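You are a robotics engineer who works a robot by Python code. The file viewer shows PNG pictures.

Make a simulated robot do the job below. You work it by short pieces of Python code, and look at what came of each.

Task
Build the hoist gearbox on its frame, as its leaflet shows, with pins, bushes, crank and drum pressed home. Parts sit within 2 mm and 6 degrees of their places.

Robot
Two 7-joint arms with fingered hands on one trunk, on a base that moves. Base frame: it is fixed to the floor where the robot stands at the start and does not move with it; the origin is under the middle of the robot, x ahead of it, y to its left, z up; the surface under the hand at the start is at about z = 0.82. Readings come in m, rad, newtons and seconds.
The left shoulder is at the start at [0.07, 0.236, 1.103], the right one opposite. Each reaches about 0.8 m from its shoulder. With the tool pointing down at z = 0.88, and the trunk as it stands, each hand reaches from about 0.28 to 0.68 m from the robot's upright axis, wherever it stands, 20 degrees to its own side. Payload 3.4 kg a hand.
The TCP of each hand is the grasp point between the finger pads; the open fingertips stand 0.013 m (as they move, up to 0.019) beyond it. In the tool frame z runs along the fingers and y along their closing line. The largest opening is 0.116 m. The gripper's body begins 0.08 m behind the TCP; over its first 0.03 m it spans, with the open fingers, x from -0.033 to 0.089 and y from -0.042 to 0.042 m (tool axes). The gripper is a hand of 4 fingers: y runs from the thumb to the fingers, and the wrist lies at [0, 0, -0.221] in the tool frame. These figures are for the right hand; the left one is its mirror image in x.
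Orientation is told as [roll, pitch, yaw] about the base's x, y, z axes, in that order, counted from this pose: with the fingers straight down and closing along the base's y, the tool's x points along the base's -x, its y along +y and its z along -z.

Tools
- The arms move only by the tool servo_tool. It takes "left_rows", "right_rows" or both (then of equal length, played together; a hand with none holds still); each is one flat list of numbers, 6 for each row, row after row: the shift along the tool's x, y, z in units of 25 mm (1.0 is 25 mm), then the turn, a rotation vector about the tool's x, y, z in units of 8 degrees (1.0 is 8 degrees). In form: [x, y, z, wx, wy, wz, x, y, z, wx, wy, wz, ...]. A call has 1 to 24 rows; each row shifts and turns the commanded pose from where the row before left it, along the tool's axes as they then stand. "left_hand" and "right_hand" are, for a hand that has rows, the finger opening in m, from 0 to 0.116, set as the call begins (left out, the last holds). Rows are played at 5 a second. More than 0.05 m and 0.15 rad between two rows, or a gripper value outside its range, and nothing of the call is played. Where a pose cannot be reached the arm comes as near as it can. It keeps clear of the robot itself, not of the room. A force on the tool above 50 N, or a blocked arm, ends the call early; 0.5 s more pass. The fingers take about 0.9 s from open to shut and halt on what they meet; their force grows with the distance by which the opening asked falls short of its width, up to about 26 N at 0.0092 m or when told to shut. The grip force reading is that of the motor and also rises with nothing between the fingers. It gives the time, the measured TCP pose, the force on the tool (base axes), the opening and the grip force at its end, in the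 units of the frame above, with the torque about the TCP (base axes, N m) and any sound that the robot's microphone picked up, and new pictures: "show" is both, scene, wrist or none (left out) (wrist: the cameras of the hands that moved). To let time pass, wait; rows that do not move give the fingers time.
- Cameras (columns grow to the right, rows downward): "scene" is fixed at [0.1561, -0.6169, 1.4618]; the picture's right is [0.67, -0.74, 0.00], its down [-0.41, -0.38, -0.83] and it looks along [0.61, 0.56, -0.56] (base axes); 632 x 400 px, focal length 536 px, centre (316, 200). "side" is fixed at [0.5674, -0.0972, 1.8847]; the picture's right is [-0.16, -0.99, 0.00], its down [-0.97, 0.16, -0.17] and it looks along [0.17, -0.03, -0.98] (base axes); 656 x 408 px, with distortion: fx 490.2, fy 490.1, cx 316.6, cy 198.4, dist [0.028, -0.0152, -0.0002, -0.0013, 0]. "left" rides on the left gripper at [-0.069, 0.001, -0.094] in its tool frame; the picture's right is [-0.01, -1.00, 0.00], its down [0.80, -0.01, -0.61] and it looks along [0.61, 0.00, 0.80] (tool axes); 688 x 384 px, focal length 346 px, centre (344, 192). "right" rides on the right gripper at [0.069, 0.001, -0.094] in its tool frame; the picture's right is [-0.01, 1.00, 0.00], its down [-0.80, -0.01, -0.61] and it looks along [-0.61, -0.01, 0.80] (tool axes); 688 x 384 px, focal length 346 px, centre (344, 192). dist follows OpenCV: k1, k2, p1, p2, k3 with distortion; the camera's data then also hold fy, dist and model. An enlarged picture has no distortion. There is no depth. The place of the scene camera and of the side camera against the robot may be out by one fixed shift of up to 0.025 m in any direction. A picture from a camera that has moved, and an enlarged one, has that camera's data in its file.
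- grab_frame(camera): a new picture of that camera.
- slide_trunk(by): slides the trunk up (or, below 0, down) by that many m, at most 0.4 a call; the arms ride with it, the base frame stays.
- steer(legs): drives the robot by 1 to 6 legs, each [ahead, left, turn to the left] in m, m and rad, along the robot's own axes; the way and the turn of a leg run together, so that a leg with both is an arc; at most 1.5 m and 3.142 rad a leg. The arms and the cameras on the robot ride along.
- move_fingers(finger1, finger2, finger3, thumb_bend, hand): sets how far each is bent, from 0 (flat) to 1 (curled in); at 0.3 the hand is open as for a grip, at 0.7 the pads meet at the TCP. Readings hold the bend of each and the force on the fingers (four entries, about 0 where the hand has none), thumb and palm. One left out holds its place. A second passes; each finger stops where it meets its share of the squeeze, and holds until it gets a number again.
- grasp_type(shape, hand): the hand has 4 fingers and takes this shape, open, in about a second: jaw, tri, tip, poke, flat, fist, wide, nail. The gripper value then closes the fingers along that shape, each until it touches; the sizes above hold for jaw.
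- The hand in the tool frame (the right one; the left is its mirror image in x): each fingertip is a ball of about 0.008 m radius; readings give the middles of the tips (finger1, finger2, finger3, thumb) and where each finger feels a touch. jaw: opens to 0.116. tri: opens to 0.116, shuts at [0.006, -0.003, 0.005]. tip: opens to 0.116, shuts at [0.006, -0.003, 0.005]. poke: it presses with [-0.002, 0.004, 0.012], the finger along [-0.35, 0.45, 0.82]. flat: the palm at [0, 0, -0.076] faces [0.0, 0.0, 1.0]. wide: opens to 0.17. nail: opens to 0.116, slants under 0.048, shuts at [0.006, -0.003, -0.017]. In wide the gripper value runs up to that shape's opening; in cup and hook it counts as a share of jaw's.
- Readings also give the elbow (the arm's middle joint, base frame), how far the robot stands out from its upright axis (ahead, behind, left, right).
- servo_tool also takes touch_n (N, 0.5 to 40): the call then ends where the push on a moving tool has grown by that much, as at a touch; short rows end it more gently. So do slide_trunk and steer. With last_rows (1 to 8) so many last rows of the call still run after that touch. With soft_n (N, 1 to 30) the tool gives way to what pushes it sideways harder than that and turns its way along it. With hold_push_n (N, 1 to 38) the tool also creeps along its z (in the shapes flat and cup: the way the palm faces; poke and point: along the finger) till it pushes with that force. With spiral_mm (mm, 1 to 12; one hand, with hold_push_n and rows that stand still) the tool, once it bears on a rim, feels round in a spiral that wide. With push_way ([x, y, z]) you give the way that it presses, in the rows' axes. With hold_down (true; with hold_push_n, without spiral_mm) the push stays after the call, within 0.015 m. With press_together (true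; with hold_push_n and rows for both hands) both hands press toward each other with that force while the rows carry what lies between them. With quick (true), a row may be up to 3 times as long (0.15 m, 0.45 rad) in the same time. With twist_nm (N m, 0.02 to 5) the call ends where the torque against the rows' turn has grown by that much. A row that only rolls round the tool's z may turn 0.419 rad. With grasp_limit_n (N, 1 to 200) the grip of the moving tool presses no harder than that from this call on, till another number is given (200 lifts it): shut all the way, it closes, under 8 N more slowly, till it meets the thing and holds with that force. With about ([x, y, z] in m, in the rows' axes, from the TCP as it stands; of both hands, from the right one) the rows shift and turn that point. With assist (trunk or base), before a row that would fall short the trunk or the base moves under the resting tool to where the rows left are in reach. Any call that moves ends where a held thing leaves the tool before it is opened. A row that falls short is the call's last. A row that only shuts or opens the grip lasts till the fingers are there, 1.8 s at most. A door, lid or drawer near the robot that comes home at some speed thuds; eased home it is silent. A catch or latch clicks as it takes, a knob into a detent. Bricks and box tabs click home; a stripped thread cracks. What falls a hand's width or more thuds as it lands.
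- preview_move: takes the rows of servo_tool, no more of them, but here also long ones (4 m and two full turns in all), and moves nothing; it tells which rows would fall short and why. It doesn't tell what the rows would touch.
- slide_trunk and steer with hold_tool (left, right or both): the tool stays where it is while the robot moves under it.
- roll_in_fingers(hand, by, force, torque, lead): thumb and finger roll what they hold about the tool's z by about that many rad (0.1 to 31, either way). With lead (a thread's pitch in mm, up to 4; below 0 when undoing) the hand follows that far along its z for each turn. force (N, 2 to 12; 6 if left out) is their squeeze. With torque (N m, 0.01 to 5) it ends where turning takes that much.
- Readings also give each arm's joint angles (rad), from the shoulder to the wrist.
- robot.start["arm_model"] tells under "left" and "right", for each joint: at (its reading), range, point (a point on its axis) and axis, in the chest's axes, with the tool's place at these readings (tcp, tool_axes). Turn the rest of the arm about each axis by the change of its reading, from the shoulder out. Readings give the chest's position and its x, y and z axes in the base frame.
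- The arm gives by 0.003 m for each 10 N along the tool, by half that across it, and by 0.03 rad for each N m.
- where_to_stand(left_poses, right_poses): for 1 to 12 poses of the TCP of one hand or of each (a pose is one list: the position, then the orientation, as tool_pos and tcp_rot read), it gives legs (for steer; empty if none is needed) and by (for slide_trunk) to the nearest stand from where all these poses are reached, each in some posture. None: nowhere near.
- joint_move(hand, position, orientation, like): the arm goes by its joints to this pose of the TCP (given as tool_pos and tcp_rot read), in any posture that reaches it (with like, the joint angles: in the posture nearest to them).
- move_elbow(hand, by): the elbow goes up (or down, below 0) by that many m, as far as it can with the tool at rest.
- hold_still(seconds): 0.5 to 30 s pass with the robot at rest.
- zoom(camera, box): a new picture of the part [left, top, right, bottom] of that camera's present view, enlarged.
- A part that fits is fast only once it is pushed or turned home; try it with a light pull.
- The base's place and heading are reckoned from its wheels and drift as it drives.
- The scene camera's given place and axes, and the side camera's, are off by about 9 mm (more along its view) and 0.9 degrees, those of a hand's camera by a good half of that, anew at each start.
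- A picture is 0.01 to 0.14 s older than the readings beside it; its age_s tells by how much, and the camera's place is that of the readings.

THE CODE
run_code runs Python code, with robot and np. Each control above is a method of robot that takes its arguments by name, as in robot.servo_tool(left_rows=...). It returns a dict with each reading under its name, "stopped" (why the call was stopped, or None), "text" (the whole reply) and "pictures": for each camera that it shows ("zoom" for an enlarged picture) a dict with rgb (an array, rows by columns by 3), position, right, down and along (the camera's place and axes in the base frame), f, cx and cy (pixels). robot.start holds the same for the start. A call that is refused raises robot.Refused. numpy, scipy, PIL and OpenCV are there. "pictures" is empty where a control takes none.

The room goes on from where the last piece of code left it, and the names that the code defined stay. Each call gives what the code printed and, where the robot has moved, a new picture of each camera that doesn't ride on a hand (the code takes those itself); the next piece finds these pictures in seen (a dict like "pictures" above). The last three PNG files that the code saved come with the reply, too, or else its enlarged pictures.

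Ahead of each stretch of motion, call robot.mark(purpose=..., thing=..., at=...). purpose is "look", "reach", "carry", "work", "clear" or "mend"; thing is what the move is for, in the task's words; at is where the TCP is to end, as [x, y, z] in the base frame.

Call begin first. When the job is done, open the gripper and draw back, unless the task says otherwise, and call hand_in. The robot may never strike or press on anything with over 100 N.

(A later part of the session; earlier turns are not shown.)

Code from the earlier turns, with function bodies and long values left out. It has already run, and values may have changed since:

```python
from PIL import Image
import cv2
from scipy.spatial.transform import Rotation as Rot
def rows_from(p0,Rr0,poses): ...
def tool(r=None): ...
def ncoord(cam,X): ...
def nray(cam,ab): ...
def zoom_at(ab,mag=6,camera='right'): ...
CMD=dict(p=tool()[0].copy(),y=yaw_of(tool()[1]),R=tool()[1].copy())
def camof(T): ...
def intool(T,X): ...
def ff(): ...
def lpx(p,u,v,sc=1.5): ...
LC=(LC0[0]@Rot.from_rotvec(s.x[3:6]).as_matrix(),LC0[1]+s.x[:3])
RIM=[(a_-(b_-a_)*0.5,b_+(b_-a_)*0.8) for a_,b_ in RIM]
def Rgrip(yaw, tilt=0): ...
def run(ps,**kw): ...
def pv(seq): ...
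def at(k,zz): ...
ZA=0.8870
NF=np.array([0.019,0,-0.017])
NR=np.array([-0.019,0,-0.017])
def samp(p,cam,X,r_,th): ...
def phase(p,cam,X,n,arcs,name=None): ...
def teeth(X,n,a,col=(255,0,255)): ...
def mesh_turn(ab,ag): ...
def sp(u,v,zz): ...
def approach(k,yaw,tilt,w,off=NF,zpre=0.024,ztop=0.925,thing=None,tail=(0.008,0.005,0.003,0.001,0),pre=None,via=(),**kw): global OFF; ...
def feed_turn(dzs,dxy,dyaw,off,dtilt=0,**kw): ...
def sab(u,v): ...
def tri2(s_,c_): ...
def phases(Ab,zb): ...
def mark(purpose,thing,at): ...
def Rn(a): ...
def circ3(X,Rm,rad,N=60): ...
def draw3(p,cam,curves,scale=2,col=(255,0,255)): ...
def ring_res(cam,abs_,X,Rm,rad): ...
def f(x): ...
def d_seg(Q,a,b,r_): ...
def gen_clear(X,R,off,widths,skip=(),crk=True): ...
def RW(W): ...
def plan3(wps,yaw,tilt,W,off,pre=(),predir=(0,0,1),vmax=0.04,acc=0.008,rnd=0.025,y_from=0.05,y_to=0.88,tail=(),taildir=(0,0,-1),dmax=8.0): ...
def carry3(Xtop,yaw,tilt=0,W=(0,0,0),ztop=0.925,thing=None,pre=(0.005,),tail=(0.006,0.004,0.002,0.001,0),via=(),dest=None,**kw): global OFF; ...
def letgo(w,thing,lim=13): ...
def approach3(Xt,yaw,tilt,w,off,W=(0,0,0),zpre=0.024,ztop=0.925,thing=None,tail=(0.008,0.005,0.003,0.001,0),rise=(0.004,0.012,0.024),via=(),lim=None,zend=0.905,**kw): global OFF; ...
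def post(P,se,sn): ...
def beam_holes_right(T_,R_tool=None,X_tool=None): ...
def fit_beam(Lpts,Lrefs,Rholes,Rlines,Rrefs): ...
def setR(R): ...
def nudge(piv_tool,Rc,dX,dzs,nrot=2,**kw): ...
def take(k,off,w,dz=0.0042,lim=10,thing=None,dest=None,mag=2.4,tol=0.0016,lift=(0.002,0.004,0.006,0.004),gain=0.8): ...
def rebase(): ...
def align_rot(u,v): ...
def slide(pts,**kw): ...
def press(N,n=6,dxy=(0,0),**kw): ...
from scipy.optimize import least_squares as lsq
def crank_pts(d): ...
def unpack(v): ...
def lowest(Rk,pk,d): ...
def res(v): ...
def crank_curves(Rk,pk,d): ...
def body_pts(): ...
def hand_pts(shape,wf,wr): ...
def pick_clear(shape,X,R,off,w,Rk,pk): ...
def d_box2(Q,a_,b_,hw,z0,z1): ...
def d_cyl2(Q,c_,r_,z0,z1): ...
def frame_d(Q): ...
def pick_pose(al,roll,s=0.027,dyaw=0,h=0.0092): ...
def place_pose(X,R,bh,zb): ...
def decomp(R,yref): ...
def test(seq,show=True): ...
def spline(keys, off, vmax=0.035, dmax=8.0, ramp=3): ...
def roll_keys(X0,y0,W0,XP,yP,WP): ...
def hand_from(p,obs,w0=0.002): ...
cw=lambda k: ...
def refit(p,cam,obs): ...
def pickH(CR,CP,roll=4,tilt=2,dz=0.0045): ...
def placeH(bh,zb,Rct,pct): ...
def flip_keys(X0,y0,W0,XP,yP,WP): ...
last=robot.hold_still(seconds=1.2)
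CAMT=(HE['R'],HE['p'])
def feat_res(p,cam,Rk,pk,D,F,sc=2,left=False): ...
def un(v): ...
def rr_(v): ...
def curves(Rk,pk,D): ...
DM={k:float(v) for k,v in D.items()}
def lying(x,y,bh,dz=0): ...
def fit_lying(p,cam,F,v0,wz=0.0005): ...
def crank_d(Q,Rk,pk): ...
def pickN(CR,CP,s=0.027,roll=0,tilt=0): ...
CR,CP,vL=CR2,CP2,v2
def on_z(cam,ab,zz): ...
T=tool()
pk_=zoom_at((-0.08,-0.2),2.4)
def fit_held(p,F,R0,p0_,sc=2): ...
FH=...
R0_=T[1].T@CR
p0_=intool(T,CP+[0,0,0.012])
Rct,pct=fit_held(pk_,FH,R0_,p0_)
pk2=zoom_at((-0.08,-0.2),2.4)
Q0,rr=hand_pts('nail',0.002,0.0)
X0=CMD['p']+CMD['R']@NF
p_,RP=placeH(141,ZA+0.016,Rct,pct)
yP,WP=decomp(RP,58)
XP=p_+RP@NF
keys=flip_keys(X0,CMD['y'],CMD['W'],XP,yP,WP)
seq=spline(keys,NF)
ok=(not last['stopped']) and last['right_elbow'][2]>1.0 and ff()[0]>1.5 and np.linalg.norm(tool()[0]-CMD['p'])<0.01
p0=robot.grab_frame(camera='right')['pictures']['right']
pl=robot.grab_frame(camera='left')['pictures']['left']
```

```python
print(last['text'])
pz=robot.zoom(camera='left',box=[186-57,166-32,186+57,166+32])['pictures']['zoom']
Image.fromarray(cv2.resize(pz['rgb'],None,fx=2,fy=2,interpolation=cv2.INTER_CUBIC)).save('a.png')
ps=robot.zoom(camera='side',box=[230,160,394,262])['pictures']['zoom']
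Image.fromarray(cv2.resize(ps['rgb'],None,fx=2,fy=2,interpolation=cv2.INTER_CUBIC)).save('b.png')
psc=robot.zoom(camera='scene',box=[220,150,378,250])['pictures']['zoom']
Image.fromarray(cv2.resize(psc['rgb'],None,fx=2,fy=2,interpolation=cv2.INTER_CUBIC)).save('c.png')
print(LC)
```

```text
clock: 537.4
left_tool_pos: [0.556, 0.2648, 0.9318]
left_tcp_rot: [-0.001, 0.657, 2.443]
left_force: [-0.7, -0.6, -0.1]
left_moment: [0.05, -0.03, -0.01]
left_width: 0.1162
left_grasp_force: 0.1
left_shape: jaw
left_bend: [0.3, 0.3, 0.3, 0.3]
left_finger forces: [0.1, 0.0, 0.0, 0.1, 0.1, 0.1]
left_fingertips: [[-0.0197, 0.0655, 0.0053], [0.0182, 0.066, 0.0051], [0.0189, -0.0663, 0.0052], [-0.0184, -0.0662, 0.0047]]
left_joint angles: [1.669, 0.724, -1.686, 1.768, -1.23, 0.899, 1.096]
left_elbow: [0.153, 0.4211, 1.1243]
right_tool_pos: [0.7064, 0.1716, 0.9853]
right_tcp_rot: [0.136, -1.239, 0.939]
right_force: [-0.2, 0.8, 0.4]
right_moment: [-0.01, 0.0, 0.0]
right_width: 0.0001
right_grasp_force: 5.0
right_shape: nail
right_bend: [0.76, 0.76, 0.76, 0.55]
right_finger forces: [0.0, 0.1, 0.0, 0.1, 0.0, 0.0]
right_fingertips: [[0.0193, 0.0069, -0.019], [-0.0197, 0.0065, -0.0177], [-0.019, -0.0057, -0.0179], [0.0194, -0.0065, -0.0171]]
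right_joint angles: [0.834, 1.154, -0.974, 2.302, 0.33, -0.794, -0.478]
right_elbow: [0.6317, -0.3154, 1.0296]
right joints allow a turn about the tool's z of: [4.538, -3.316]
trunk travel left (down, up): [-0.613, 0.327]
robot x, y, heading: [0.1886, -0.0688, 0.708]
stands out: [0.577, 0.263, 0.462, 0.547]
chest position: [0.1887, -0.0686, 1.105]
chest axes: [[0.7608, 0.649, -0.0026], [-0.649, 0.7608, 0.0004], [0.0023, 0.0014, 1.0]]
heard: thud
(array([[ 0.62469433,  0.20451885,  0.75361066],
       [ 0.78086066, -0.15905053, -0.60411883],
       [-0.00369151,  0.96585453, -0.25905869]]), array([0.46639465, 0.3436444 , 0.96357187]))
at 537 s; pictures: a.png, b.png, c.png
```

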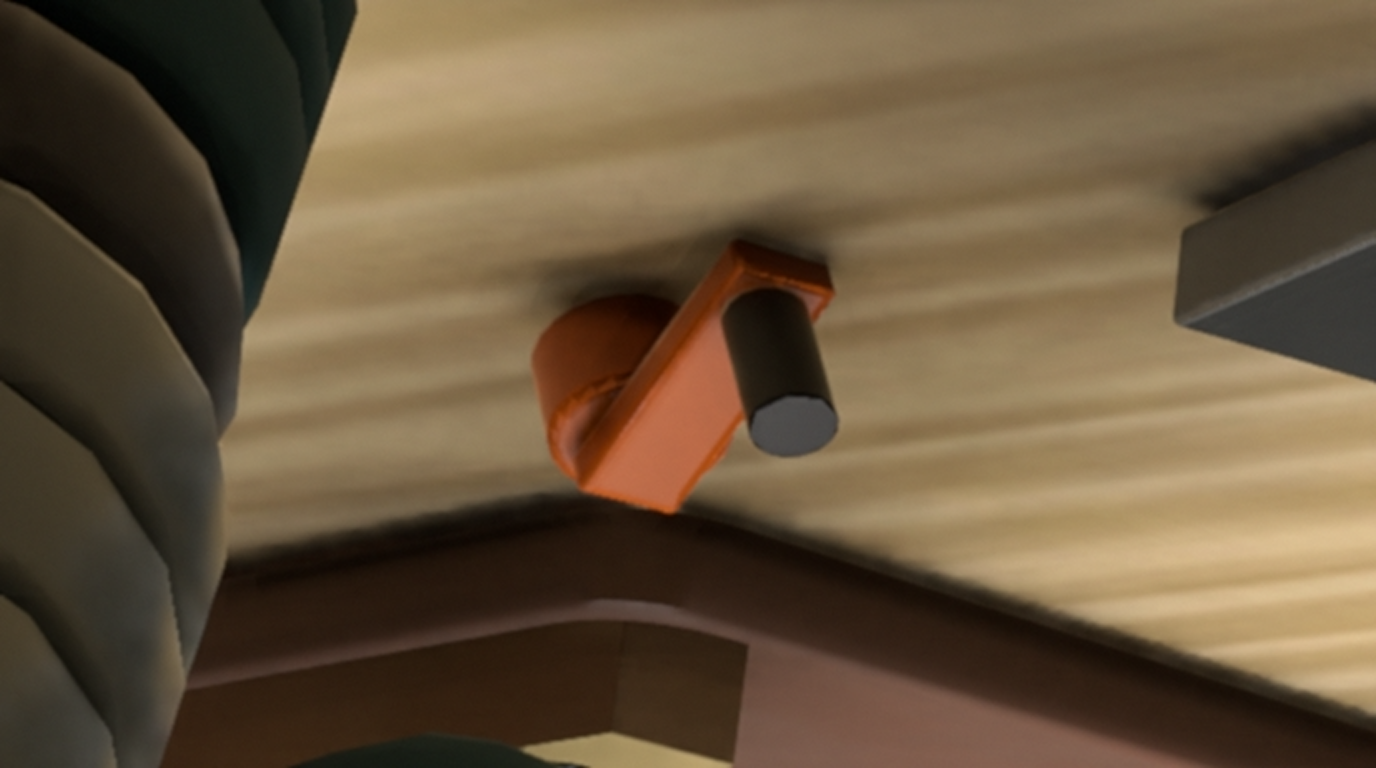

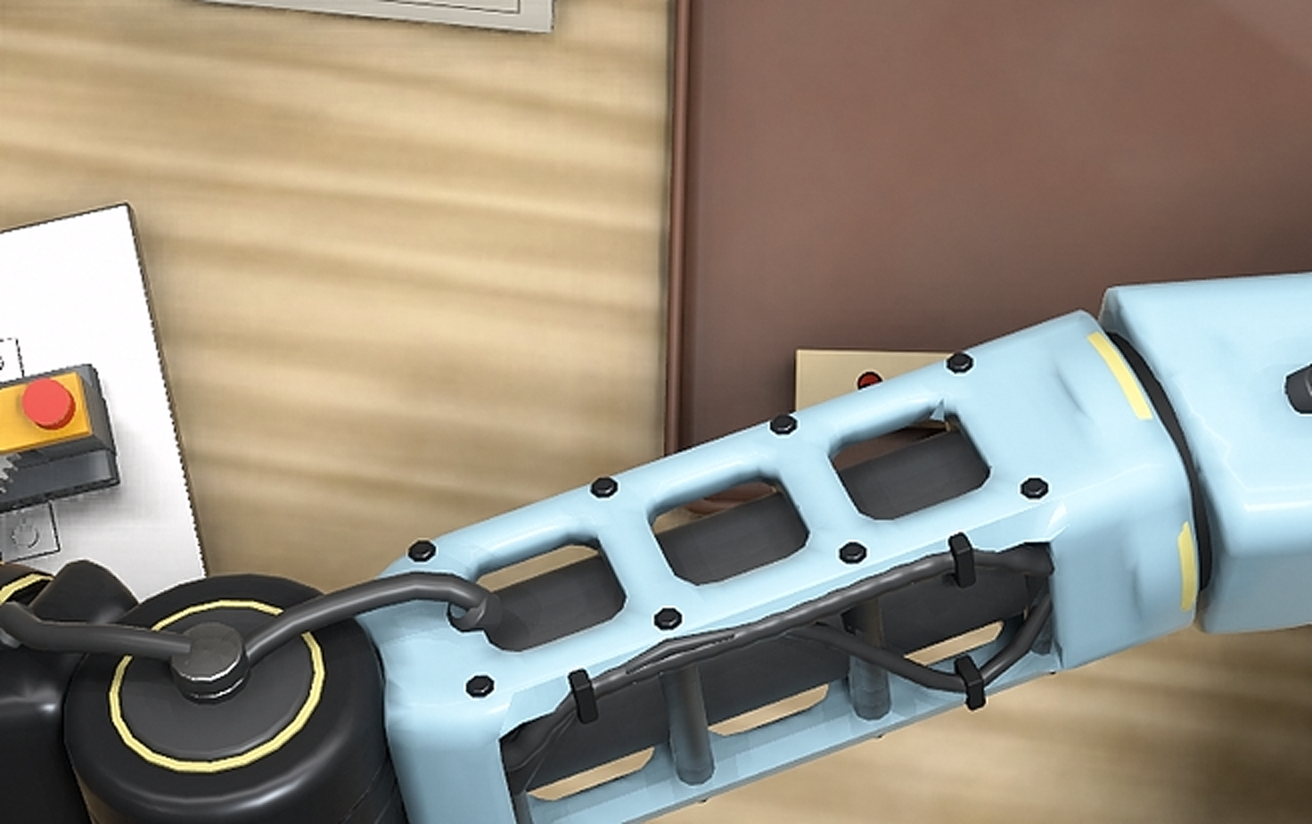

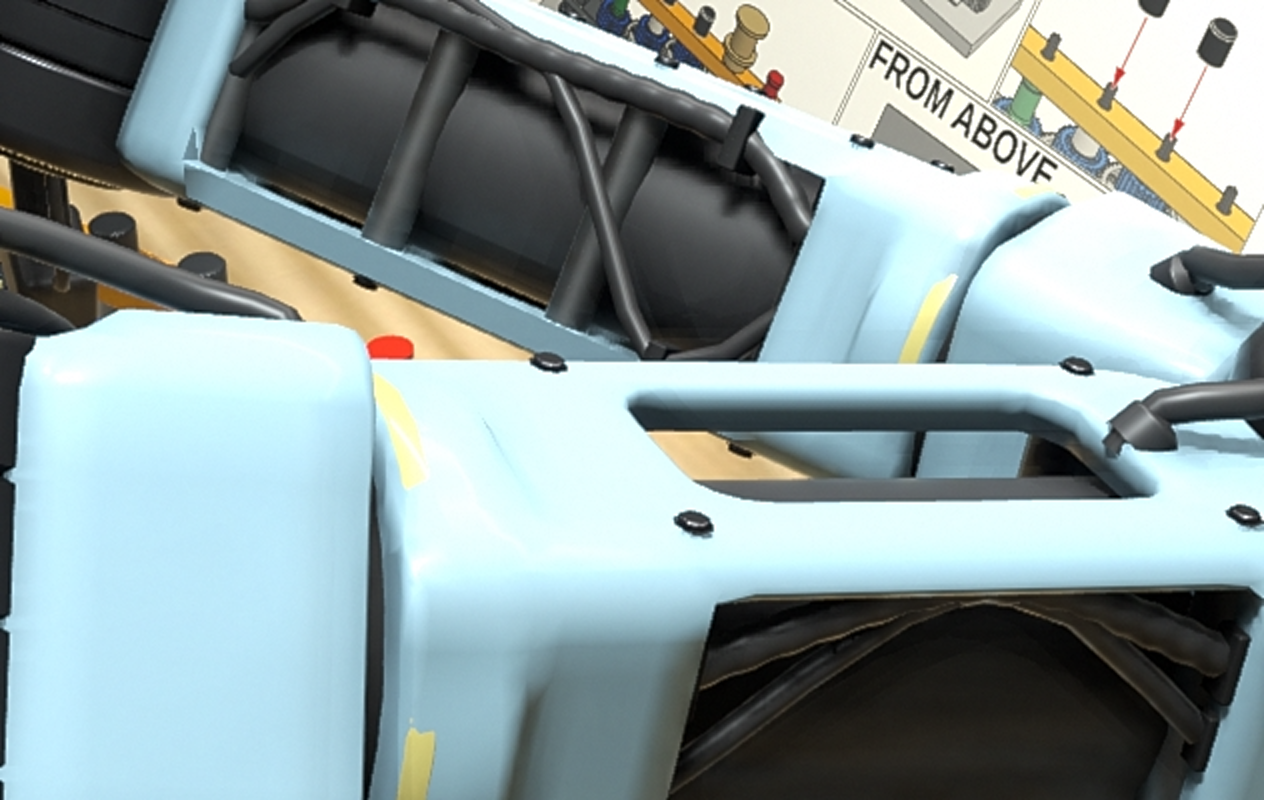

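```python
TH=np.arctan2(12.26,26.98-8.6); ZTAB=0.820
def leaning(x,y,bh,dz=0,dth=0):
    Rk=RW([0,0,bh])@RW([0,TH+dth,0]); return Rk,np.array([x,y,ZTAB+dz+0.0086*np.sin(TH)])
def un(uv): return (1375-uv[0],767-uv[1])
im=np.ascontiguousarray(cv2.resize(pz['rgb'],None,fx=2,fy=2,interpolation=cv2.INTER_CUBIC)[::-1,::-1])
# in the upright picture the arm points toward the camera and to the left
FL=[('ru1',un((581,489))),('rl1',un((673,514))),('fu0',un((736,239))),('fl0',un((829,264))),('fl1',un((835,293))),('kt',un((793,426))),('hub',un((540,390))),('knob',un((735,365))),('knob',un((823,360)))]
o,d=nray(LC,lpx(pz,*un((700,380)),2)); g0=o+d*(0.832-o[2])/d[2]; print(g0)
best=None
for b0 in np.radians([60,100,140,180]):
    s=lsq(lambda v:np.r_[np.array(feat_res(pz,LC,*leaning(v[0]*1e-3,v[1]*1e-3,v[2]*0.01,v[3]*1e-3,v[4]*0.01),DM,FL,left=True)),v[3]/0.5,v[4]/2],[g0[0]*1e3,g0[1]*1e3,b0*100,0,0])
    print(s.x.round(1),s.cost.round(1))
    if best is None or s.cost<best.cost: best=s
print(best.fun.round(1)); v=best.x; CR,CP=leaning(v[0]*1e-3,v[1]*1e-3,v[2]*0.01,v[3]*1e-3,v[4]*0.01); print(CR.round(3),CP,np.degrees(v[2]*0.01))
im=draw3(pz,LC,curves(CR,CP,DM),2); Image.fromarray(im[::-1,::-1]).save('a.png')
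print(RIM)
```

```text
[ 0.64721504 -0.03275896  0.832     ]
[650.6 -55.5 157.5  -1.5  -2.6] 26.1
[650.6 -55.5 157.5  -1.5  -2.6] 26.1
[650.6 -55.5 157.5  -1.5  -2.6] 26.1
[650.6 -55.5 157.5  -1.5  -2.6] 26.1
[ 1.2  1.2  1.7 -0.2  0.5 -2.   0.1 -0.5  1.3  0.2  1.2  1.  -1.2 -4.3 -2.7 -3.  -1.3]
[[-0.003 -1.    -0.002]
 [ 0.846 -0.004  0.533]
 [-0.533  0.     0.846]] [ 0.65055257 -0.05546471  0.82327048] 90.2352960457557
[(array([ 0.95896562, -0.01391995,  0.833     ]), array([ 0.80830816, -0.75707378,  0.833     ])), (array([ 0.95937971, -0.53116611,  0.833     ]), array([ 0.43680695, -0.42553561,  0.833     ])), (array([ 0.98771474, -0.17429288,  0.833     ]), array([ 0.65854504, -0.10801007,  0.833     ])), (array([ 0.67516298, -0.12680804,  0.833     ]), array([ 0.57487351, -0.61809047,  0.833     ]))]
at 537 s; pictures: a.png
```

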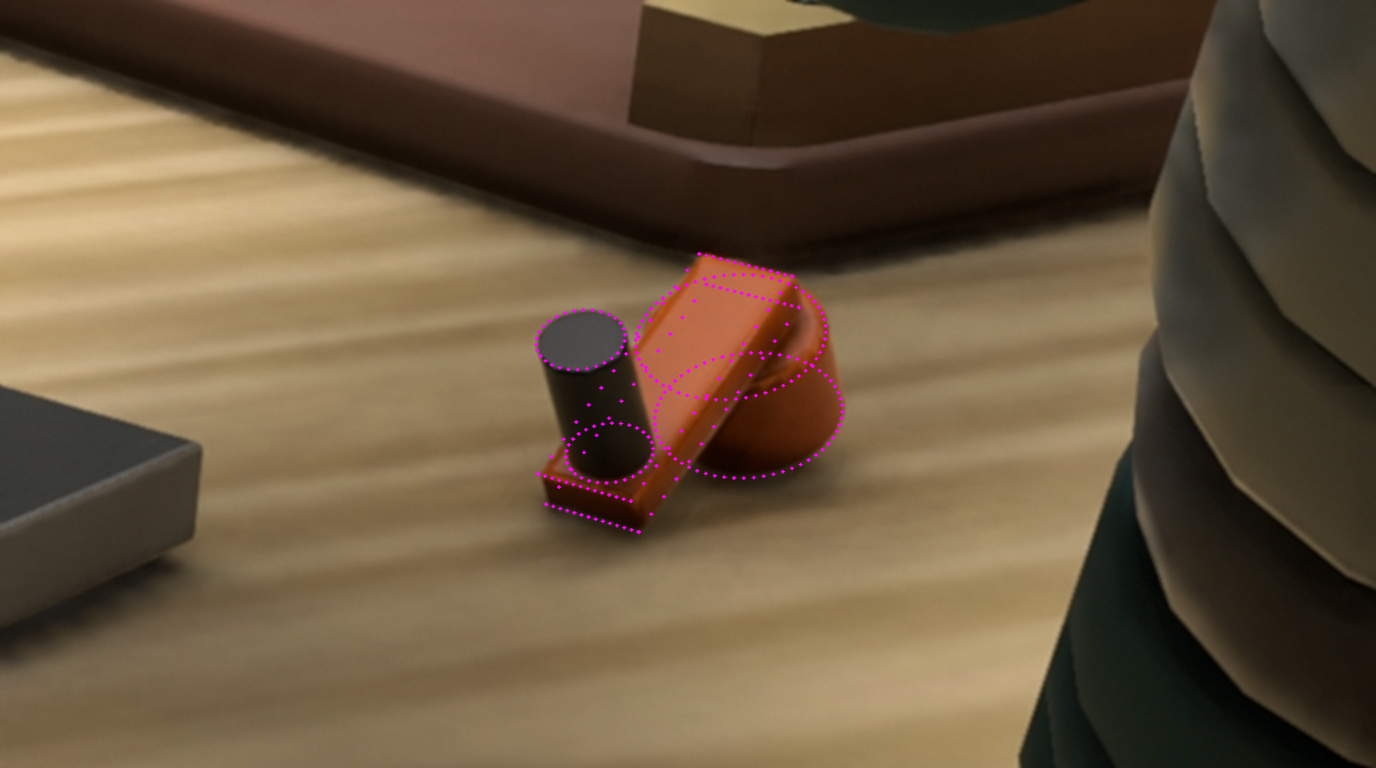

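```python
def pickA(CR,CP,back=0.0,xg=0.001,dt=0):
    # rear nail pinch across the arm over the hub, the hand along the crank's axis
    R=np.column_stack([-CR[:,0],CR[:,1],-CR[:,2]])@RW([0,np.radians(dt),0])
    return CP+CR@[xg,0,0.0166+0.0045+back],R
CR,CP=leaning(0.6500,-0.0535,np.radians(90.2))
Xg,Rg=pickA(CR,CP,back=0.026); yg,Wg=decomp(Rg,90); print(Xg,yg,Wg,np.linalg.det(Rg))
y0,W0=decomp(CMD['R'],58); X0=CMD['p']+CMD['R']@NR; print(X0,y0,W0)
Xc=Xg-np.array([-0.003,-0.001,-0.003])
keys=[(X0,y0,W0),(np.array([0.685,0.11,0.995]),62,W0*0.62),(np.array([0.665,0.035,0.955]),76,W0*0.18+Wg*0.35),(Xc+CR[:,2]*0.035,88,Wg*0.92),(Xc,yg,Wg)]
seq=spline(keys,NR,dmax=8.3); print(len(seq))
Q0,rr=hand_pts('nail',0.016,0.016)
for q,R,y,_ in seq:
    Qw=q+Q0@R.T; ds=frame_d(Qw); k=min(ds,key=lambda k:(ds[k]-rr).min())
    print(q.round(3),round(y),k,round(float((ds[k]-rr).min()*1e3),1))
test([(q,R) for q,R,_,_ in seq][:24])
# the later carry, to see that the same grip reaches the axle
Xg0,_=pickA(CR,CP); Rp=Rgrip(-87,0); Xp=at('A1',0.882+0.0166+0.0045)
keys2=[(Xg0,yg,Wg),(Xg0+[0,0.005,0.04],85,Wg*0.85),(np.array([0.67,0.02,0.94]),20,Wg*0.3),(np.array([0.71,0.14,0.95]),-70,Wg*0),(Xp+[0,0,0.03],-87,Wg*0),(Xp,-87,Wg*0)]
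s2=spline(keys2,NR,dmax=8.3); print(len(s2))
allp=[(q,R) for q,R,_,_ in seq][2::3]+[(q,R) for q,R,_,_ in s2][::3]+[s2[-1][:2]]; print(len(allp))
test(allp)
```

```text
[ 0.64990586 -0.02653204  0.86340032] 90.2 [-0.58825009 -0.00205339  0.        ] 0.9999999999999999
[0.70385653 0.16313654 1.00928297] 59.54311266958321 [ 1.09765679 -0.58381337  0.        ]
17
[0.705 0.166 0.984] 60 beam 68.5
[0.7   0.154 0.981] 60 bush 71.4
[0.693 0.135 0.977] 61 bush 71.8
[0.687 0.117 0.972] 62 bush 73.7
[0.681 0.099 0.967] 63 bush 79.9
[0.676 0.081 0.962] 65 beam 85.4
[0.672 0.064 0.957] 67 beam 85.7
[0.669 0.048 0.951] 70 beam 85.7
[0.666 0.033 0.945] 73 beam 84.2
[0.663 0.019 0.939] 76 beam 77.6
[0.66  0.007 0.932] 78 beam 70.9
[ 0.657 -0.003  0.924] 81 beam 64.9
[ 0.654 -0.012  0.914] 83 beam 58.0
[ 0.652 -0.023  0.902] 86 beam 44.4
[ 0.652 -0.037  0.883] 89 beam 31.3
[ 0.653 -0.046  0.87 ] 90 beam 29.3
[ 0.653 -0.051  0.863] 90 beam 31.2
every row is in reach
[ 0.8   1.16 -0.89  2.31  0.45 -0.83 -0.57] 0.0000 [ 0.631 -0.318  1.027] [ 0.609 -0.016  1.065]
[ 0.9   1.2  -0.95  2.33  0.6  -0.88 -0.62] 0.0000 [ 0.633 -0.323  1.044] [ 0.608 -0.021  1.081]
[ 1.06  1.25 -1.05  2.34  0.82 -0.97 -0.7 ] 0.0000 [ 0.635 -0.328  1.064] [ 0.609 -0.026  1.102]
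[ 1.23  1.27 -1.15  2.34  1.01 -1.06 -0.78] 0.0000 [ 0.637 -0.329  1.081] [ 0.611 -0.028  1.121]
[ 1.39  1.27 -1.26  2.32  1.17 -1.17 -0.85] 0.0000 [ 0.639 -0.327  1.095] [ 0.614 -0.026  1.136]
[ 1.53  1.26 -1.37  2.29  1.31 -1.27 -0.92] 0.0000 [ 0.641 -0.323  1.107] [ 0.618 -0.022  1.148]
[ 1.66  1.24 -1.48  2.25  1.42 -1.36 -1.  ] 0.0000 [ 0.643 -0.317  1.118] [ 0.623 -0.015  1.157]
[ 1.77  1.2  -1.58  2.21  1.51 -1.44 -1.06] 0.0000 [ 0.646 -0.309  1.129] [ 0.628 -0.007  1.161]
[ 1.86  1.16 -1.69  2.17  1.58 -1.52 -1.13] 0.0000 [ 0.648 -0.3    1.14 ] [0.634 0.004 1.162]
[ 1.93  1.11 -1.78  2.12  1.65 -1.58 -1.19] 0.0000 [ 0.651 -0.288  1.151] [0.638 0.016 1.158]
[ 1.98  1.04 -1.88  2.07  1.71 -1.64 -1.24] 0.0000 [ 0.653 -0.273  1.162] [0.642 0.031 1.151]
[ 2.01  0.96 -1.97  2.01  1.76 -1.68 -1.28] 0.0000 [ 0.655 -0.254  1.172] [0.645 0.049 1.138]
[ 2.03  0.88 -2.05  1.96  1.81 -1.72 -1.34] 0.0000 [ 0.657 -0.233  1.179] [0.648 0.066 1.121]
[ 2.01  0.8  -2.12  1.9   1.85 -1.76 -1.39] 0.0000 [ 0.658 -0.213  1.18 ] [0.651 0.08  1.097]
[ 1.97  0.78 -2.15  1.89  1.82 -1.77 -1.43] 0.0000 [ 0.66  -0.206  1.172] [0.652 0.081 1.07 ]
[ 1.93  0.8  -2.16  1.9   1.79 -1.77 -1.44] 0.0000 [ 0.662 -0.208  1.163] [0.652 0.076 1.054]
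[ 1.91  0.81 -2.15  1.9   1.77 -1.77 -1.44] 0.0000 [ 0.663 -0.212  1.158] [0.653 0.072 1.047]
26
15
every row is in reach
[ 1.06  1.25 -1.05  2.34  0.82 -0.97 -0.7 ] 0.0000 [ 0.635 -0.328  1.065] [ 0.609 -0.026  1.102]
[ 1.53  1.26 -1.37  2.29  1.31 -1.27 -0.92] 0.0000 [ 0.641 -0.323  1.107] [ 0.618 -0.022  1.148]
[ 1.86  1.16 -1.69  2.17  1.58 -1.52 -1.13] 0.0000 [ 0.648 -0.3    1.14 ] [0.634 0.004 1.162]
[ 2.01  0.96 -1.97  2.01  1.76 -1.68 -1.28] 0.0000 [ 0.655 -0.254  1.172] [0.645 0.049 1.138]
[ 1.97  0.78 -2.15  1.89  1.82 -1.77 -1.43] 0.0000 [ 0.66  -0.206  1.172] [0.652 0.081 1.07 ]
[ 1.86  0.89 -2.13  1.97  1.7  -1.76 -1.41] 0.0000 [ 0.664 -0.231  1.145] [0.649 0.053 1.036]
[ 1.99  0.99 -2.05  2.05  1.77 -1.75 -1.12] 0.0000 [ 0.656 -0.261  1.163] [0.646 0.037 1.102]
[ 2.    1.01 -1.98  2.05  1.79 -1.71 -0.71] 0.0000 [ 0.654 -0.266  1.165] [0.647 0.037 1.128]
[ 1.98  0.98 -1.92  2.    1.79 -1.66 -0.3 ] 0.0000 [ 0.656 -0.257  1.166] [0.651 0.047 1.141]
[ 1.94  0.91 -1.87  1.91  1.79 -1.61  0.11] 0.0000 [ 0.66  -0.237  1.165] [0.659 0.067 1.146]
[ 1.89  0.82 -1.83  1.78  1.78 -1.56  0.5 ] 0.0000 [ 0.662 -0.211  1.164] [0.671 0.094 1.151]
[ 1.85  0.7  -1.79  1.6   1.78 -1.54  0.87] 0.0000 [ 0.661 -0.178  1.161] [0.687 0.126 1.153]
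[ 1.81  0.55 -1.77  1.36  1.78 -1.54  1.21] 0.0000 [ 0.655 -0.136  1.157] [0.707 0.165 1.153]
[ 1.69  0.46 -1.73  1.2   1.71 -1.51  1.39] 0.0000 [ 0.651 -0.109  1.131] [0.719 0.188 1.116]
[ 1.67  0.46 -1.73  1.2   1.69 -1.5   1.39] 0.0000 [ 0.651 -0.109  1.126] [0.719 0.188 1.107]
at 537 s; pictures: scene, side
```

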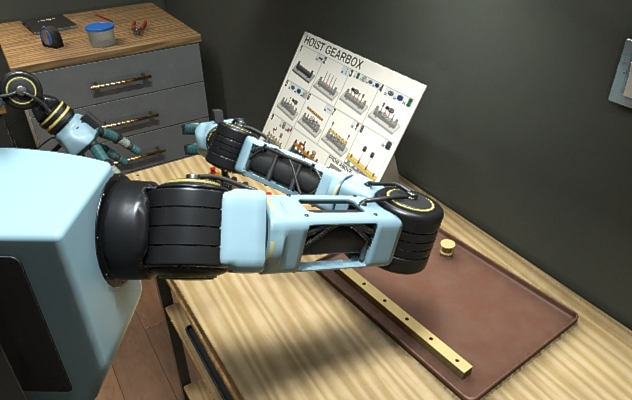

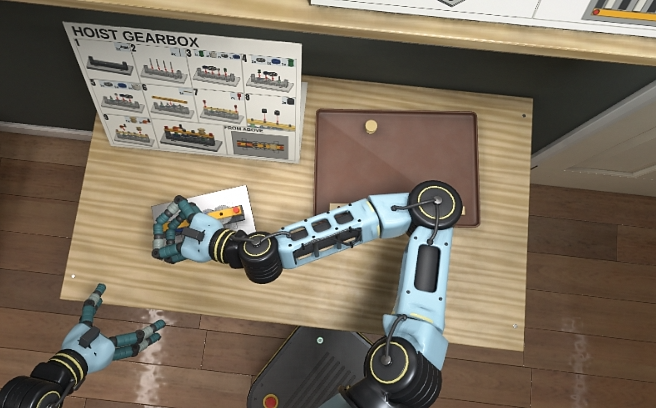

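```python
Xg0,_=pickA(CR,CP)
mark('reach','crank',Xg0-Rg@NR)
run(seq,hand=0.016); CMD['y'],CMD['W']=decomp(CMD['R'],90); print(last['stopped'],last['right_elbow'])
T=tool(); cam=camof(T)
pk_=zoom_at(ncoord(cam,CP+CR@[0.008,0,0.015])[0],3)
Image.fromarray(draw3(pk_,cam,curves(CR,CP,DM),2)).save('b.png')
pz=robot.zoom(camera='left',box=[186-57,180-32,186+57,180+32])['pictures']['zoom']
Image.fromarray(draw3(pz,LC,curves(CR,CP,DM),2)[::-1,::-1]).save('a.png')
```

```text
clock: 541.4 ; tool_pos: [0.6487, -0.0506, 0.8603] ; tcp_rot: [0.006, 0.59, 1.57] ; force: [-0.1, -0.4, 0.1] ; moment: [0.01, 0.01, -0.01] ; width: 0.0156 ; grasp_force: 0.1 ; finger forces: [0.1, 0.0, 0.0, 0.0, 0.1, 0.0] ; fingertips: [[0.0193, 0.0159, -0.0172], [-0.0193, 0.0168, -0.0162], [-0.019, -0.0157, -0.0165], [0.0188, -0.0162, -0.0169]] ; joint angles: [1.632, 0.887, -1.831, 1.918, 1.635, -1.937, -1.395] ; right joints allow a turn about the tool's z of: [4.363, -1.571]
meas-cmd [-4.3  0.2 -2.5] [-2.  5. -8.]
None [0.6663, -0.2256, 1.1138]
at 541 s; pictures: scene, side, b.png, a.png
```

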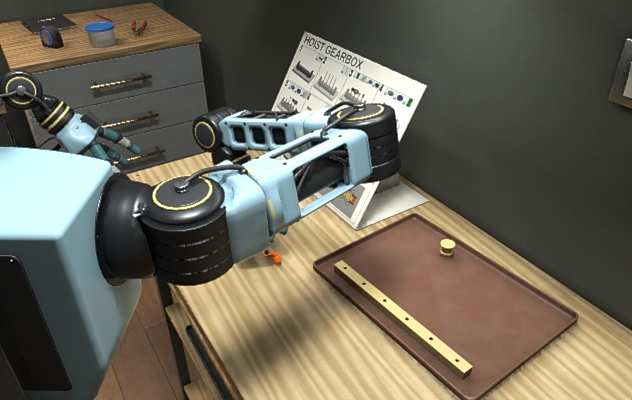

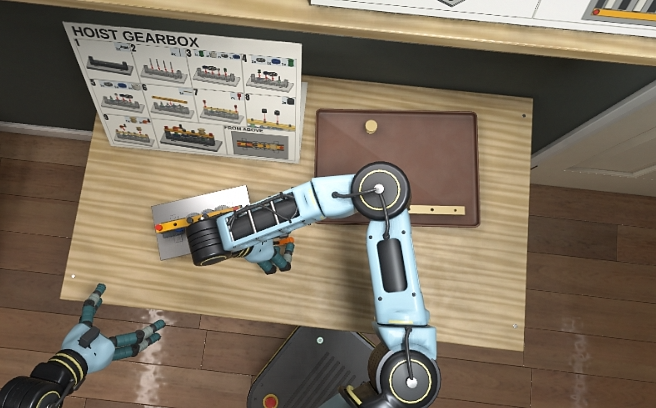

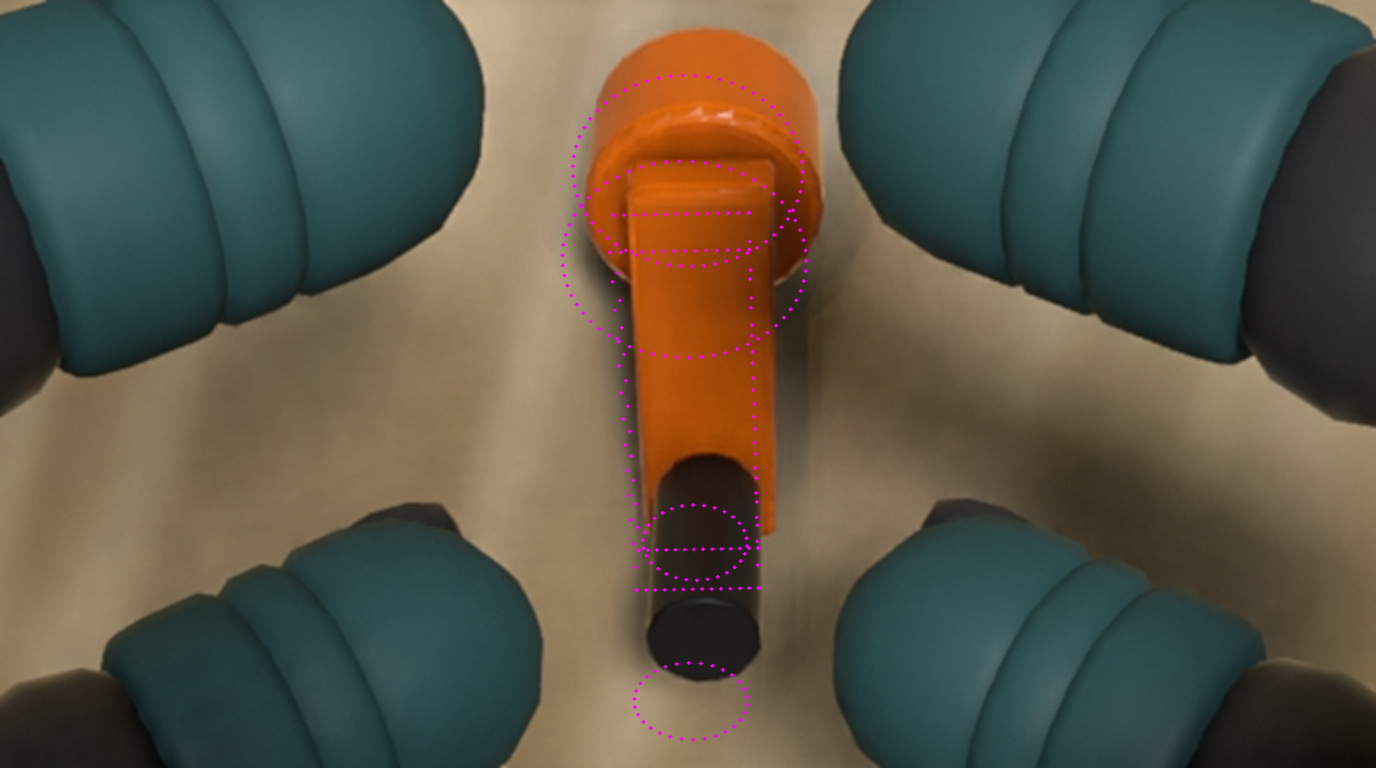

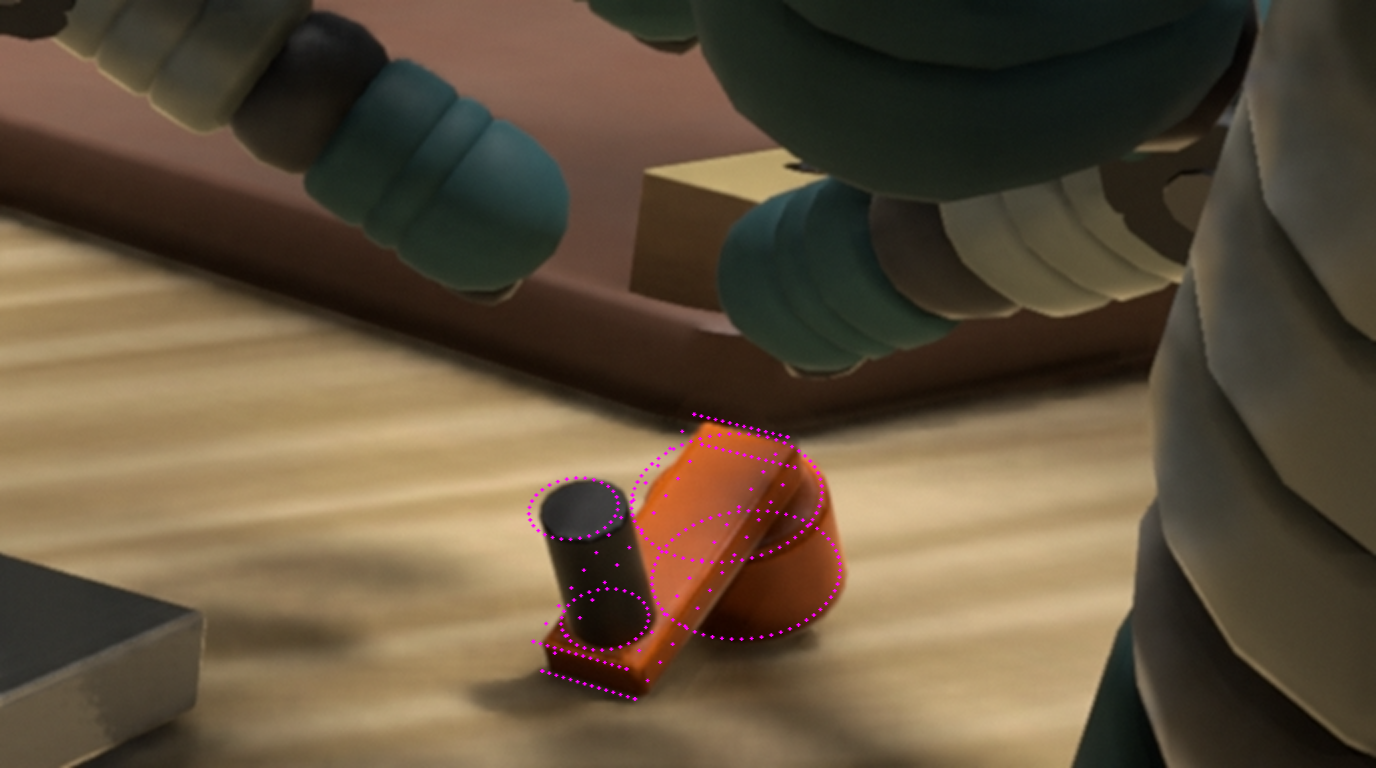

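```python
FA=[('hub',(592,140)),('hub',(820,140)),('hubbot',(707,28)),('hubbot',(641,52)),('hubbot',(775,52)),('ru1',(775,191)),('rl1',(627,191)),('ru1-fu1',(775,400)),('rl1-fl1',(638,400)),('kt',(704,639)),('knob',(653,550)),('knob',(759,550)),('knobtip',(704,680))]
def fit_lean(p,cam,F,v0,wz=0.7):
    s=lsq(lambda v:np.r_[np.array(feat_res(p,cam,*leaning(v[0]*1e-3,v[1]*1e-3,v[2]*0.01,v[3]*1e-3,v[4]*0.01),DM,F)),v[3]/wz,v[4]/1.5],v0); v=s.x
    print(v.round(2),s.fun.round(1),'sd',np.sqrt(np.diag(np.linalg.inv(s.jac.T@s.jac))).round(2)); return leaning(v[0]*1e-3,v[1]*1e-3,v[2]*0.01,v[3]*1e-3,v[4]*0.01),v
for wz in (0.3,3):
    (CR,CP),vA=fit_lean(pk_,cam,FA,[650,-55,157.5,0,0],wz); print('arm top in tool',intool(T,CP+CR@[0,0,0.0166]).round(4))
print((T[1].T@CR).round(3))
Image.fromarray(draw3(pk_,cam,curves(CR,CP,DM),2)).save('b.png')
tips=[T[0]+T[1]@np.array(q) for q in last['right_fingertips']]
im=draw3(pz,LC,curves(CR,CP,DM)+[circ3(q,np.column_stack([LC[0][:,0],LC[0][:,1],LC[0][:,2]]),0.008) for q in tips[1:3]],2)
Image.fromarray(im[::-1,::-1]).save('a.png')
```

```text
[648.47 -56.94 155.75  -1.65  -2.5 ] [-1.3 -2.1  0.2  3.9  2.3 -2.1  0.5  1.8  0.7 -3.8  2.9 -0.3  1.9 -2.7 -3.4  4.  -5.5 -1.7] sd [0.04 0.07 0.2  0.22 0.85]
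arm top in tool [-0.015   0.      0.0178]
[648.52 -56.86 155.76  -3.25  -2.71] [ 0.1 -0.8  1.8  2.3  0.7 -2.4  0.6  2.1  0.8 -4.3  3.5 -0.3  0.2 -2.3 -2.8  0.4 -1.1 -1.8] sd [0.05 0.07 0.23 0.3  0.84]
arm top in tool [-0.0159 -0.0001  0.0191]
[[-1.    -0.01   0.029]
 [-0.01   1.    -0.001]
 [-0.029 -0.001 -1.   ]]
at 541 s; pictures: b.png, a.png
```

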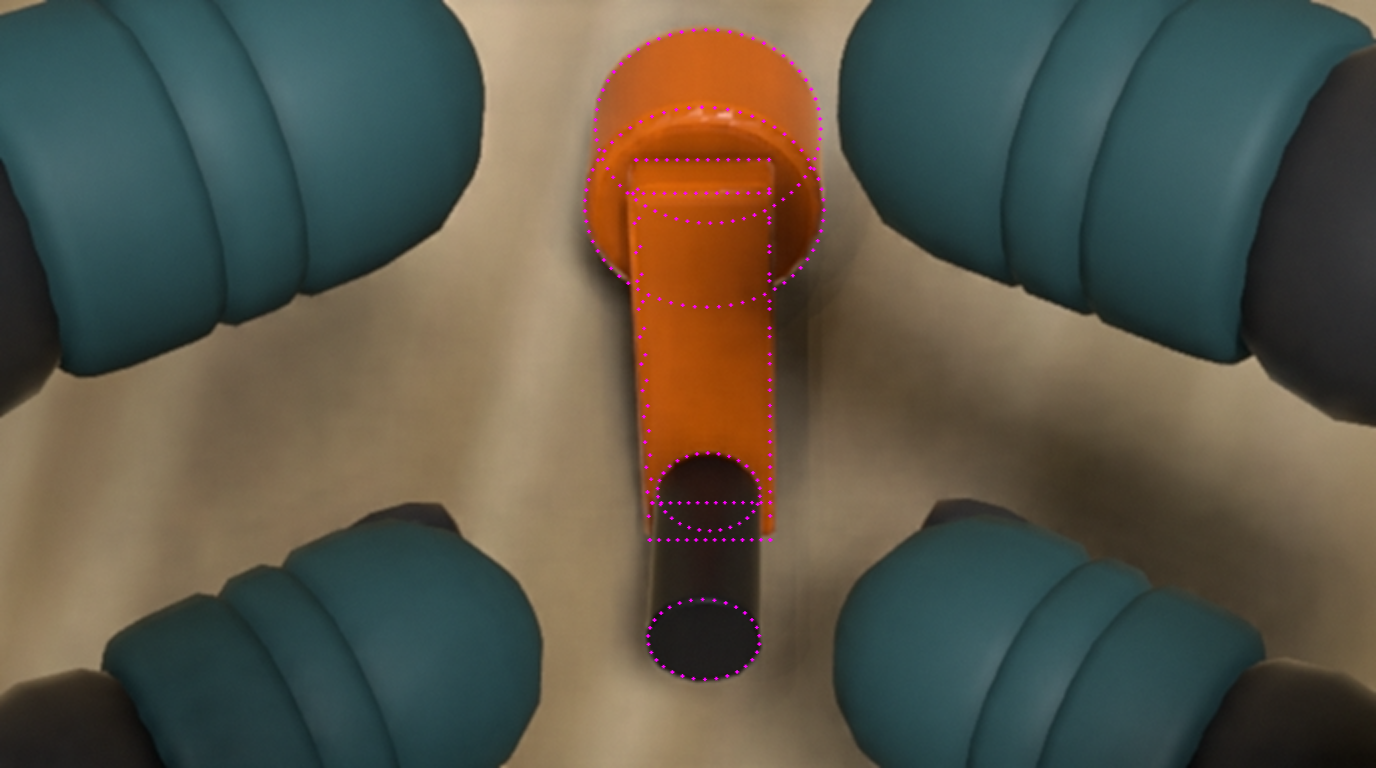

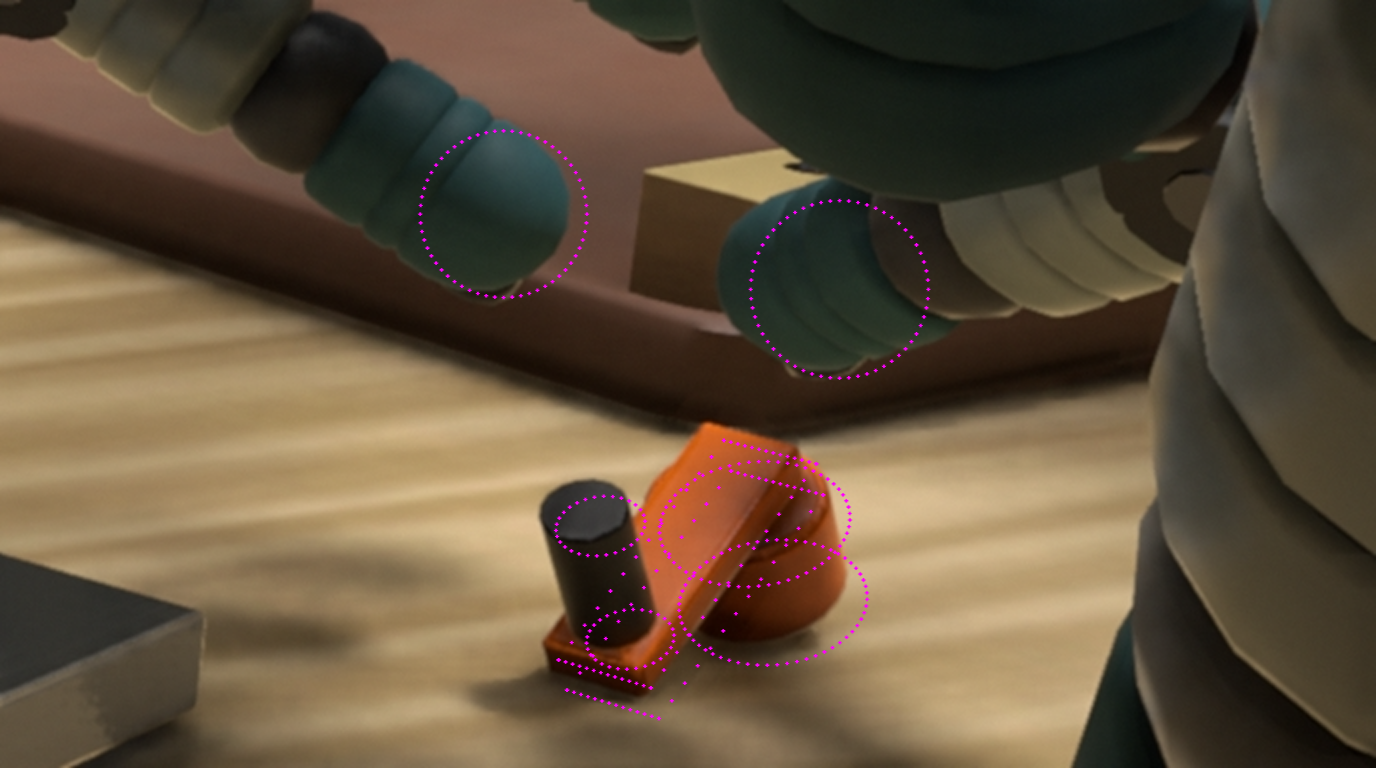

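```python
DM['hw']=4.95
(CR,CP),vA=fit_lean(pk_,cam,FA,vA,0.4); print('arm top in tool',intool(T,CP+CR@[0,0,0.0166]).round(4))
Xg,Rg=pickA(CR,CP,back=0.0007)
Rcorr=Rg@T[1].T; print('turn',np.degrees(Rot.from_matrix(Rcorr).as_rotvec()).round(2))
d=Xg-(T[0]+T[1]@NR); print('move',(d*1e3).round(1),'in tool',(T[1].T@d*1e3).round(1))
X0=CMD['p']+CMD['R']@NR; ax=-CR[:,2]; along=d@ax; lat=d-along*ax
out=[]
for i,f_ in enumerate([0.12,0.32,0.55,0.75,0.89,0.97,1.0]):
    k=min(1,(i+1)/3); R=RW(Rot.from_matrix(Rcorr).as_rotvec()*k)@CMD['R']; out.append((X0+lat*k+ax*along*f_-R@NR,R,CMD['y'],0))
mark('reach','crank',Xg-Rg@NR)
run(out,hand=0.010,touch_n=4); CMD['y'],CMD['W']=decomp(CMD['R'],90); print(last['stopped'])
def lookA():
    global T,cam,pk_,pz
    T=tool(); cam=camof(T)
    pk_=zoom_at(ncoord(cam,CP+CR@[0.008,0,0.015])[0],3)
    Image.fromarray(draw3(pk_,cam,curves(CR,CP,DM),2)).save('b.png')
    pz=robot.zoom(camera='left',box=[186-57,172-32,186+57,172+32])['pictures']['zoom']
    Image.fromarray(draw3(pz,LC,[],2)[::-1,::-1]).save('a.png')
    print('arm top in tool',intool(T,CP+CR@[0,0,0.0166]).round(4))
lookA()
```

```text
[648.49 -56.93 155.74  -2.26  -2.22] [-0.8 -1.6  0.7  3.5  1.8 -0.6  0.7  0.3  0.9 -1.   0.1 -0.3  1.2 -2.5 -3.1  2.5 -5.7 -1.5] sd [0.05 0.07 0.21 0.24 0.85]
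arm top in tool [-0.0154 -0.      0.0183]
turn [ 1.37 -0.3  -0.53]
move [ -0.2 -19.  -23.5] in tool [ 2.8 -0.  30.1]
clock: 543.5 ; tool_pos: [0.6483, -0.0689, 0.8359] ; tcp_rot: [-0.002, 0.569, 1.558] ; force: [-0.9, 0.3, 0.0] ; moment: [-0.02, -0.02, -0.01] ; width: 0.0106 ; grasp_force: 0.0 ; finger forces: [0.1, 0.0, 0.0, 0.0, 0.0, 0.1] ; fingertips: [[0.0187, 0.0129, -0.0173], [-0.0195, 0.0132, -0.0176], [-0.019, -0.0133, -0.0179], [0.0186, -0.0129, -0.0177]] ; joint angles: [1.641, 0.946, -1.92, 1.969, 1.587, -1.847, -1.396] ; right joints allow a turn about the tool's z of: [4.363, -1.571]
meas-cmd [-4.3  0.8 -2.8] [-5.  4. -6.]
None
arm top in tool [-0.0172 -0.0001 -0.0118]
at 543 s; pictures: scene, side, b.png, a.png
```

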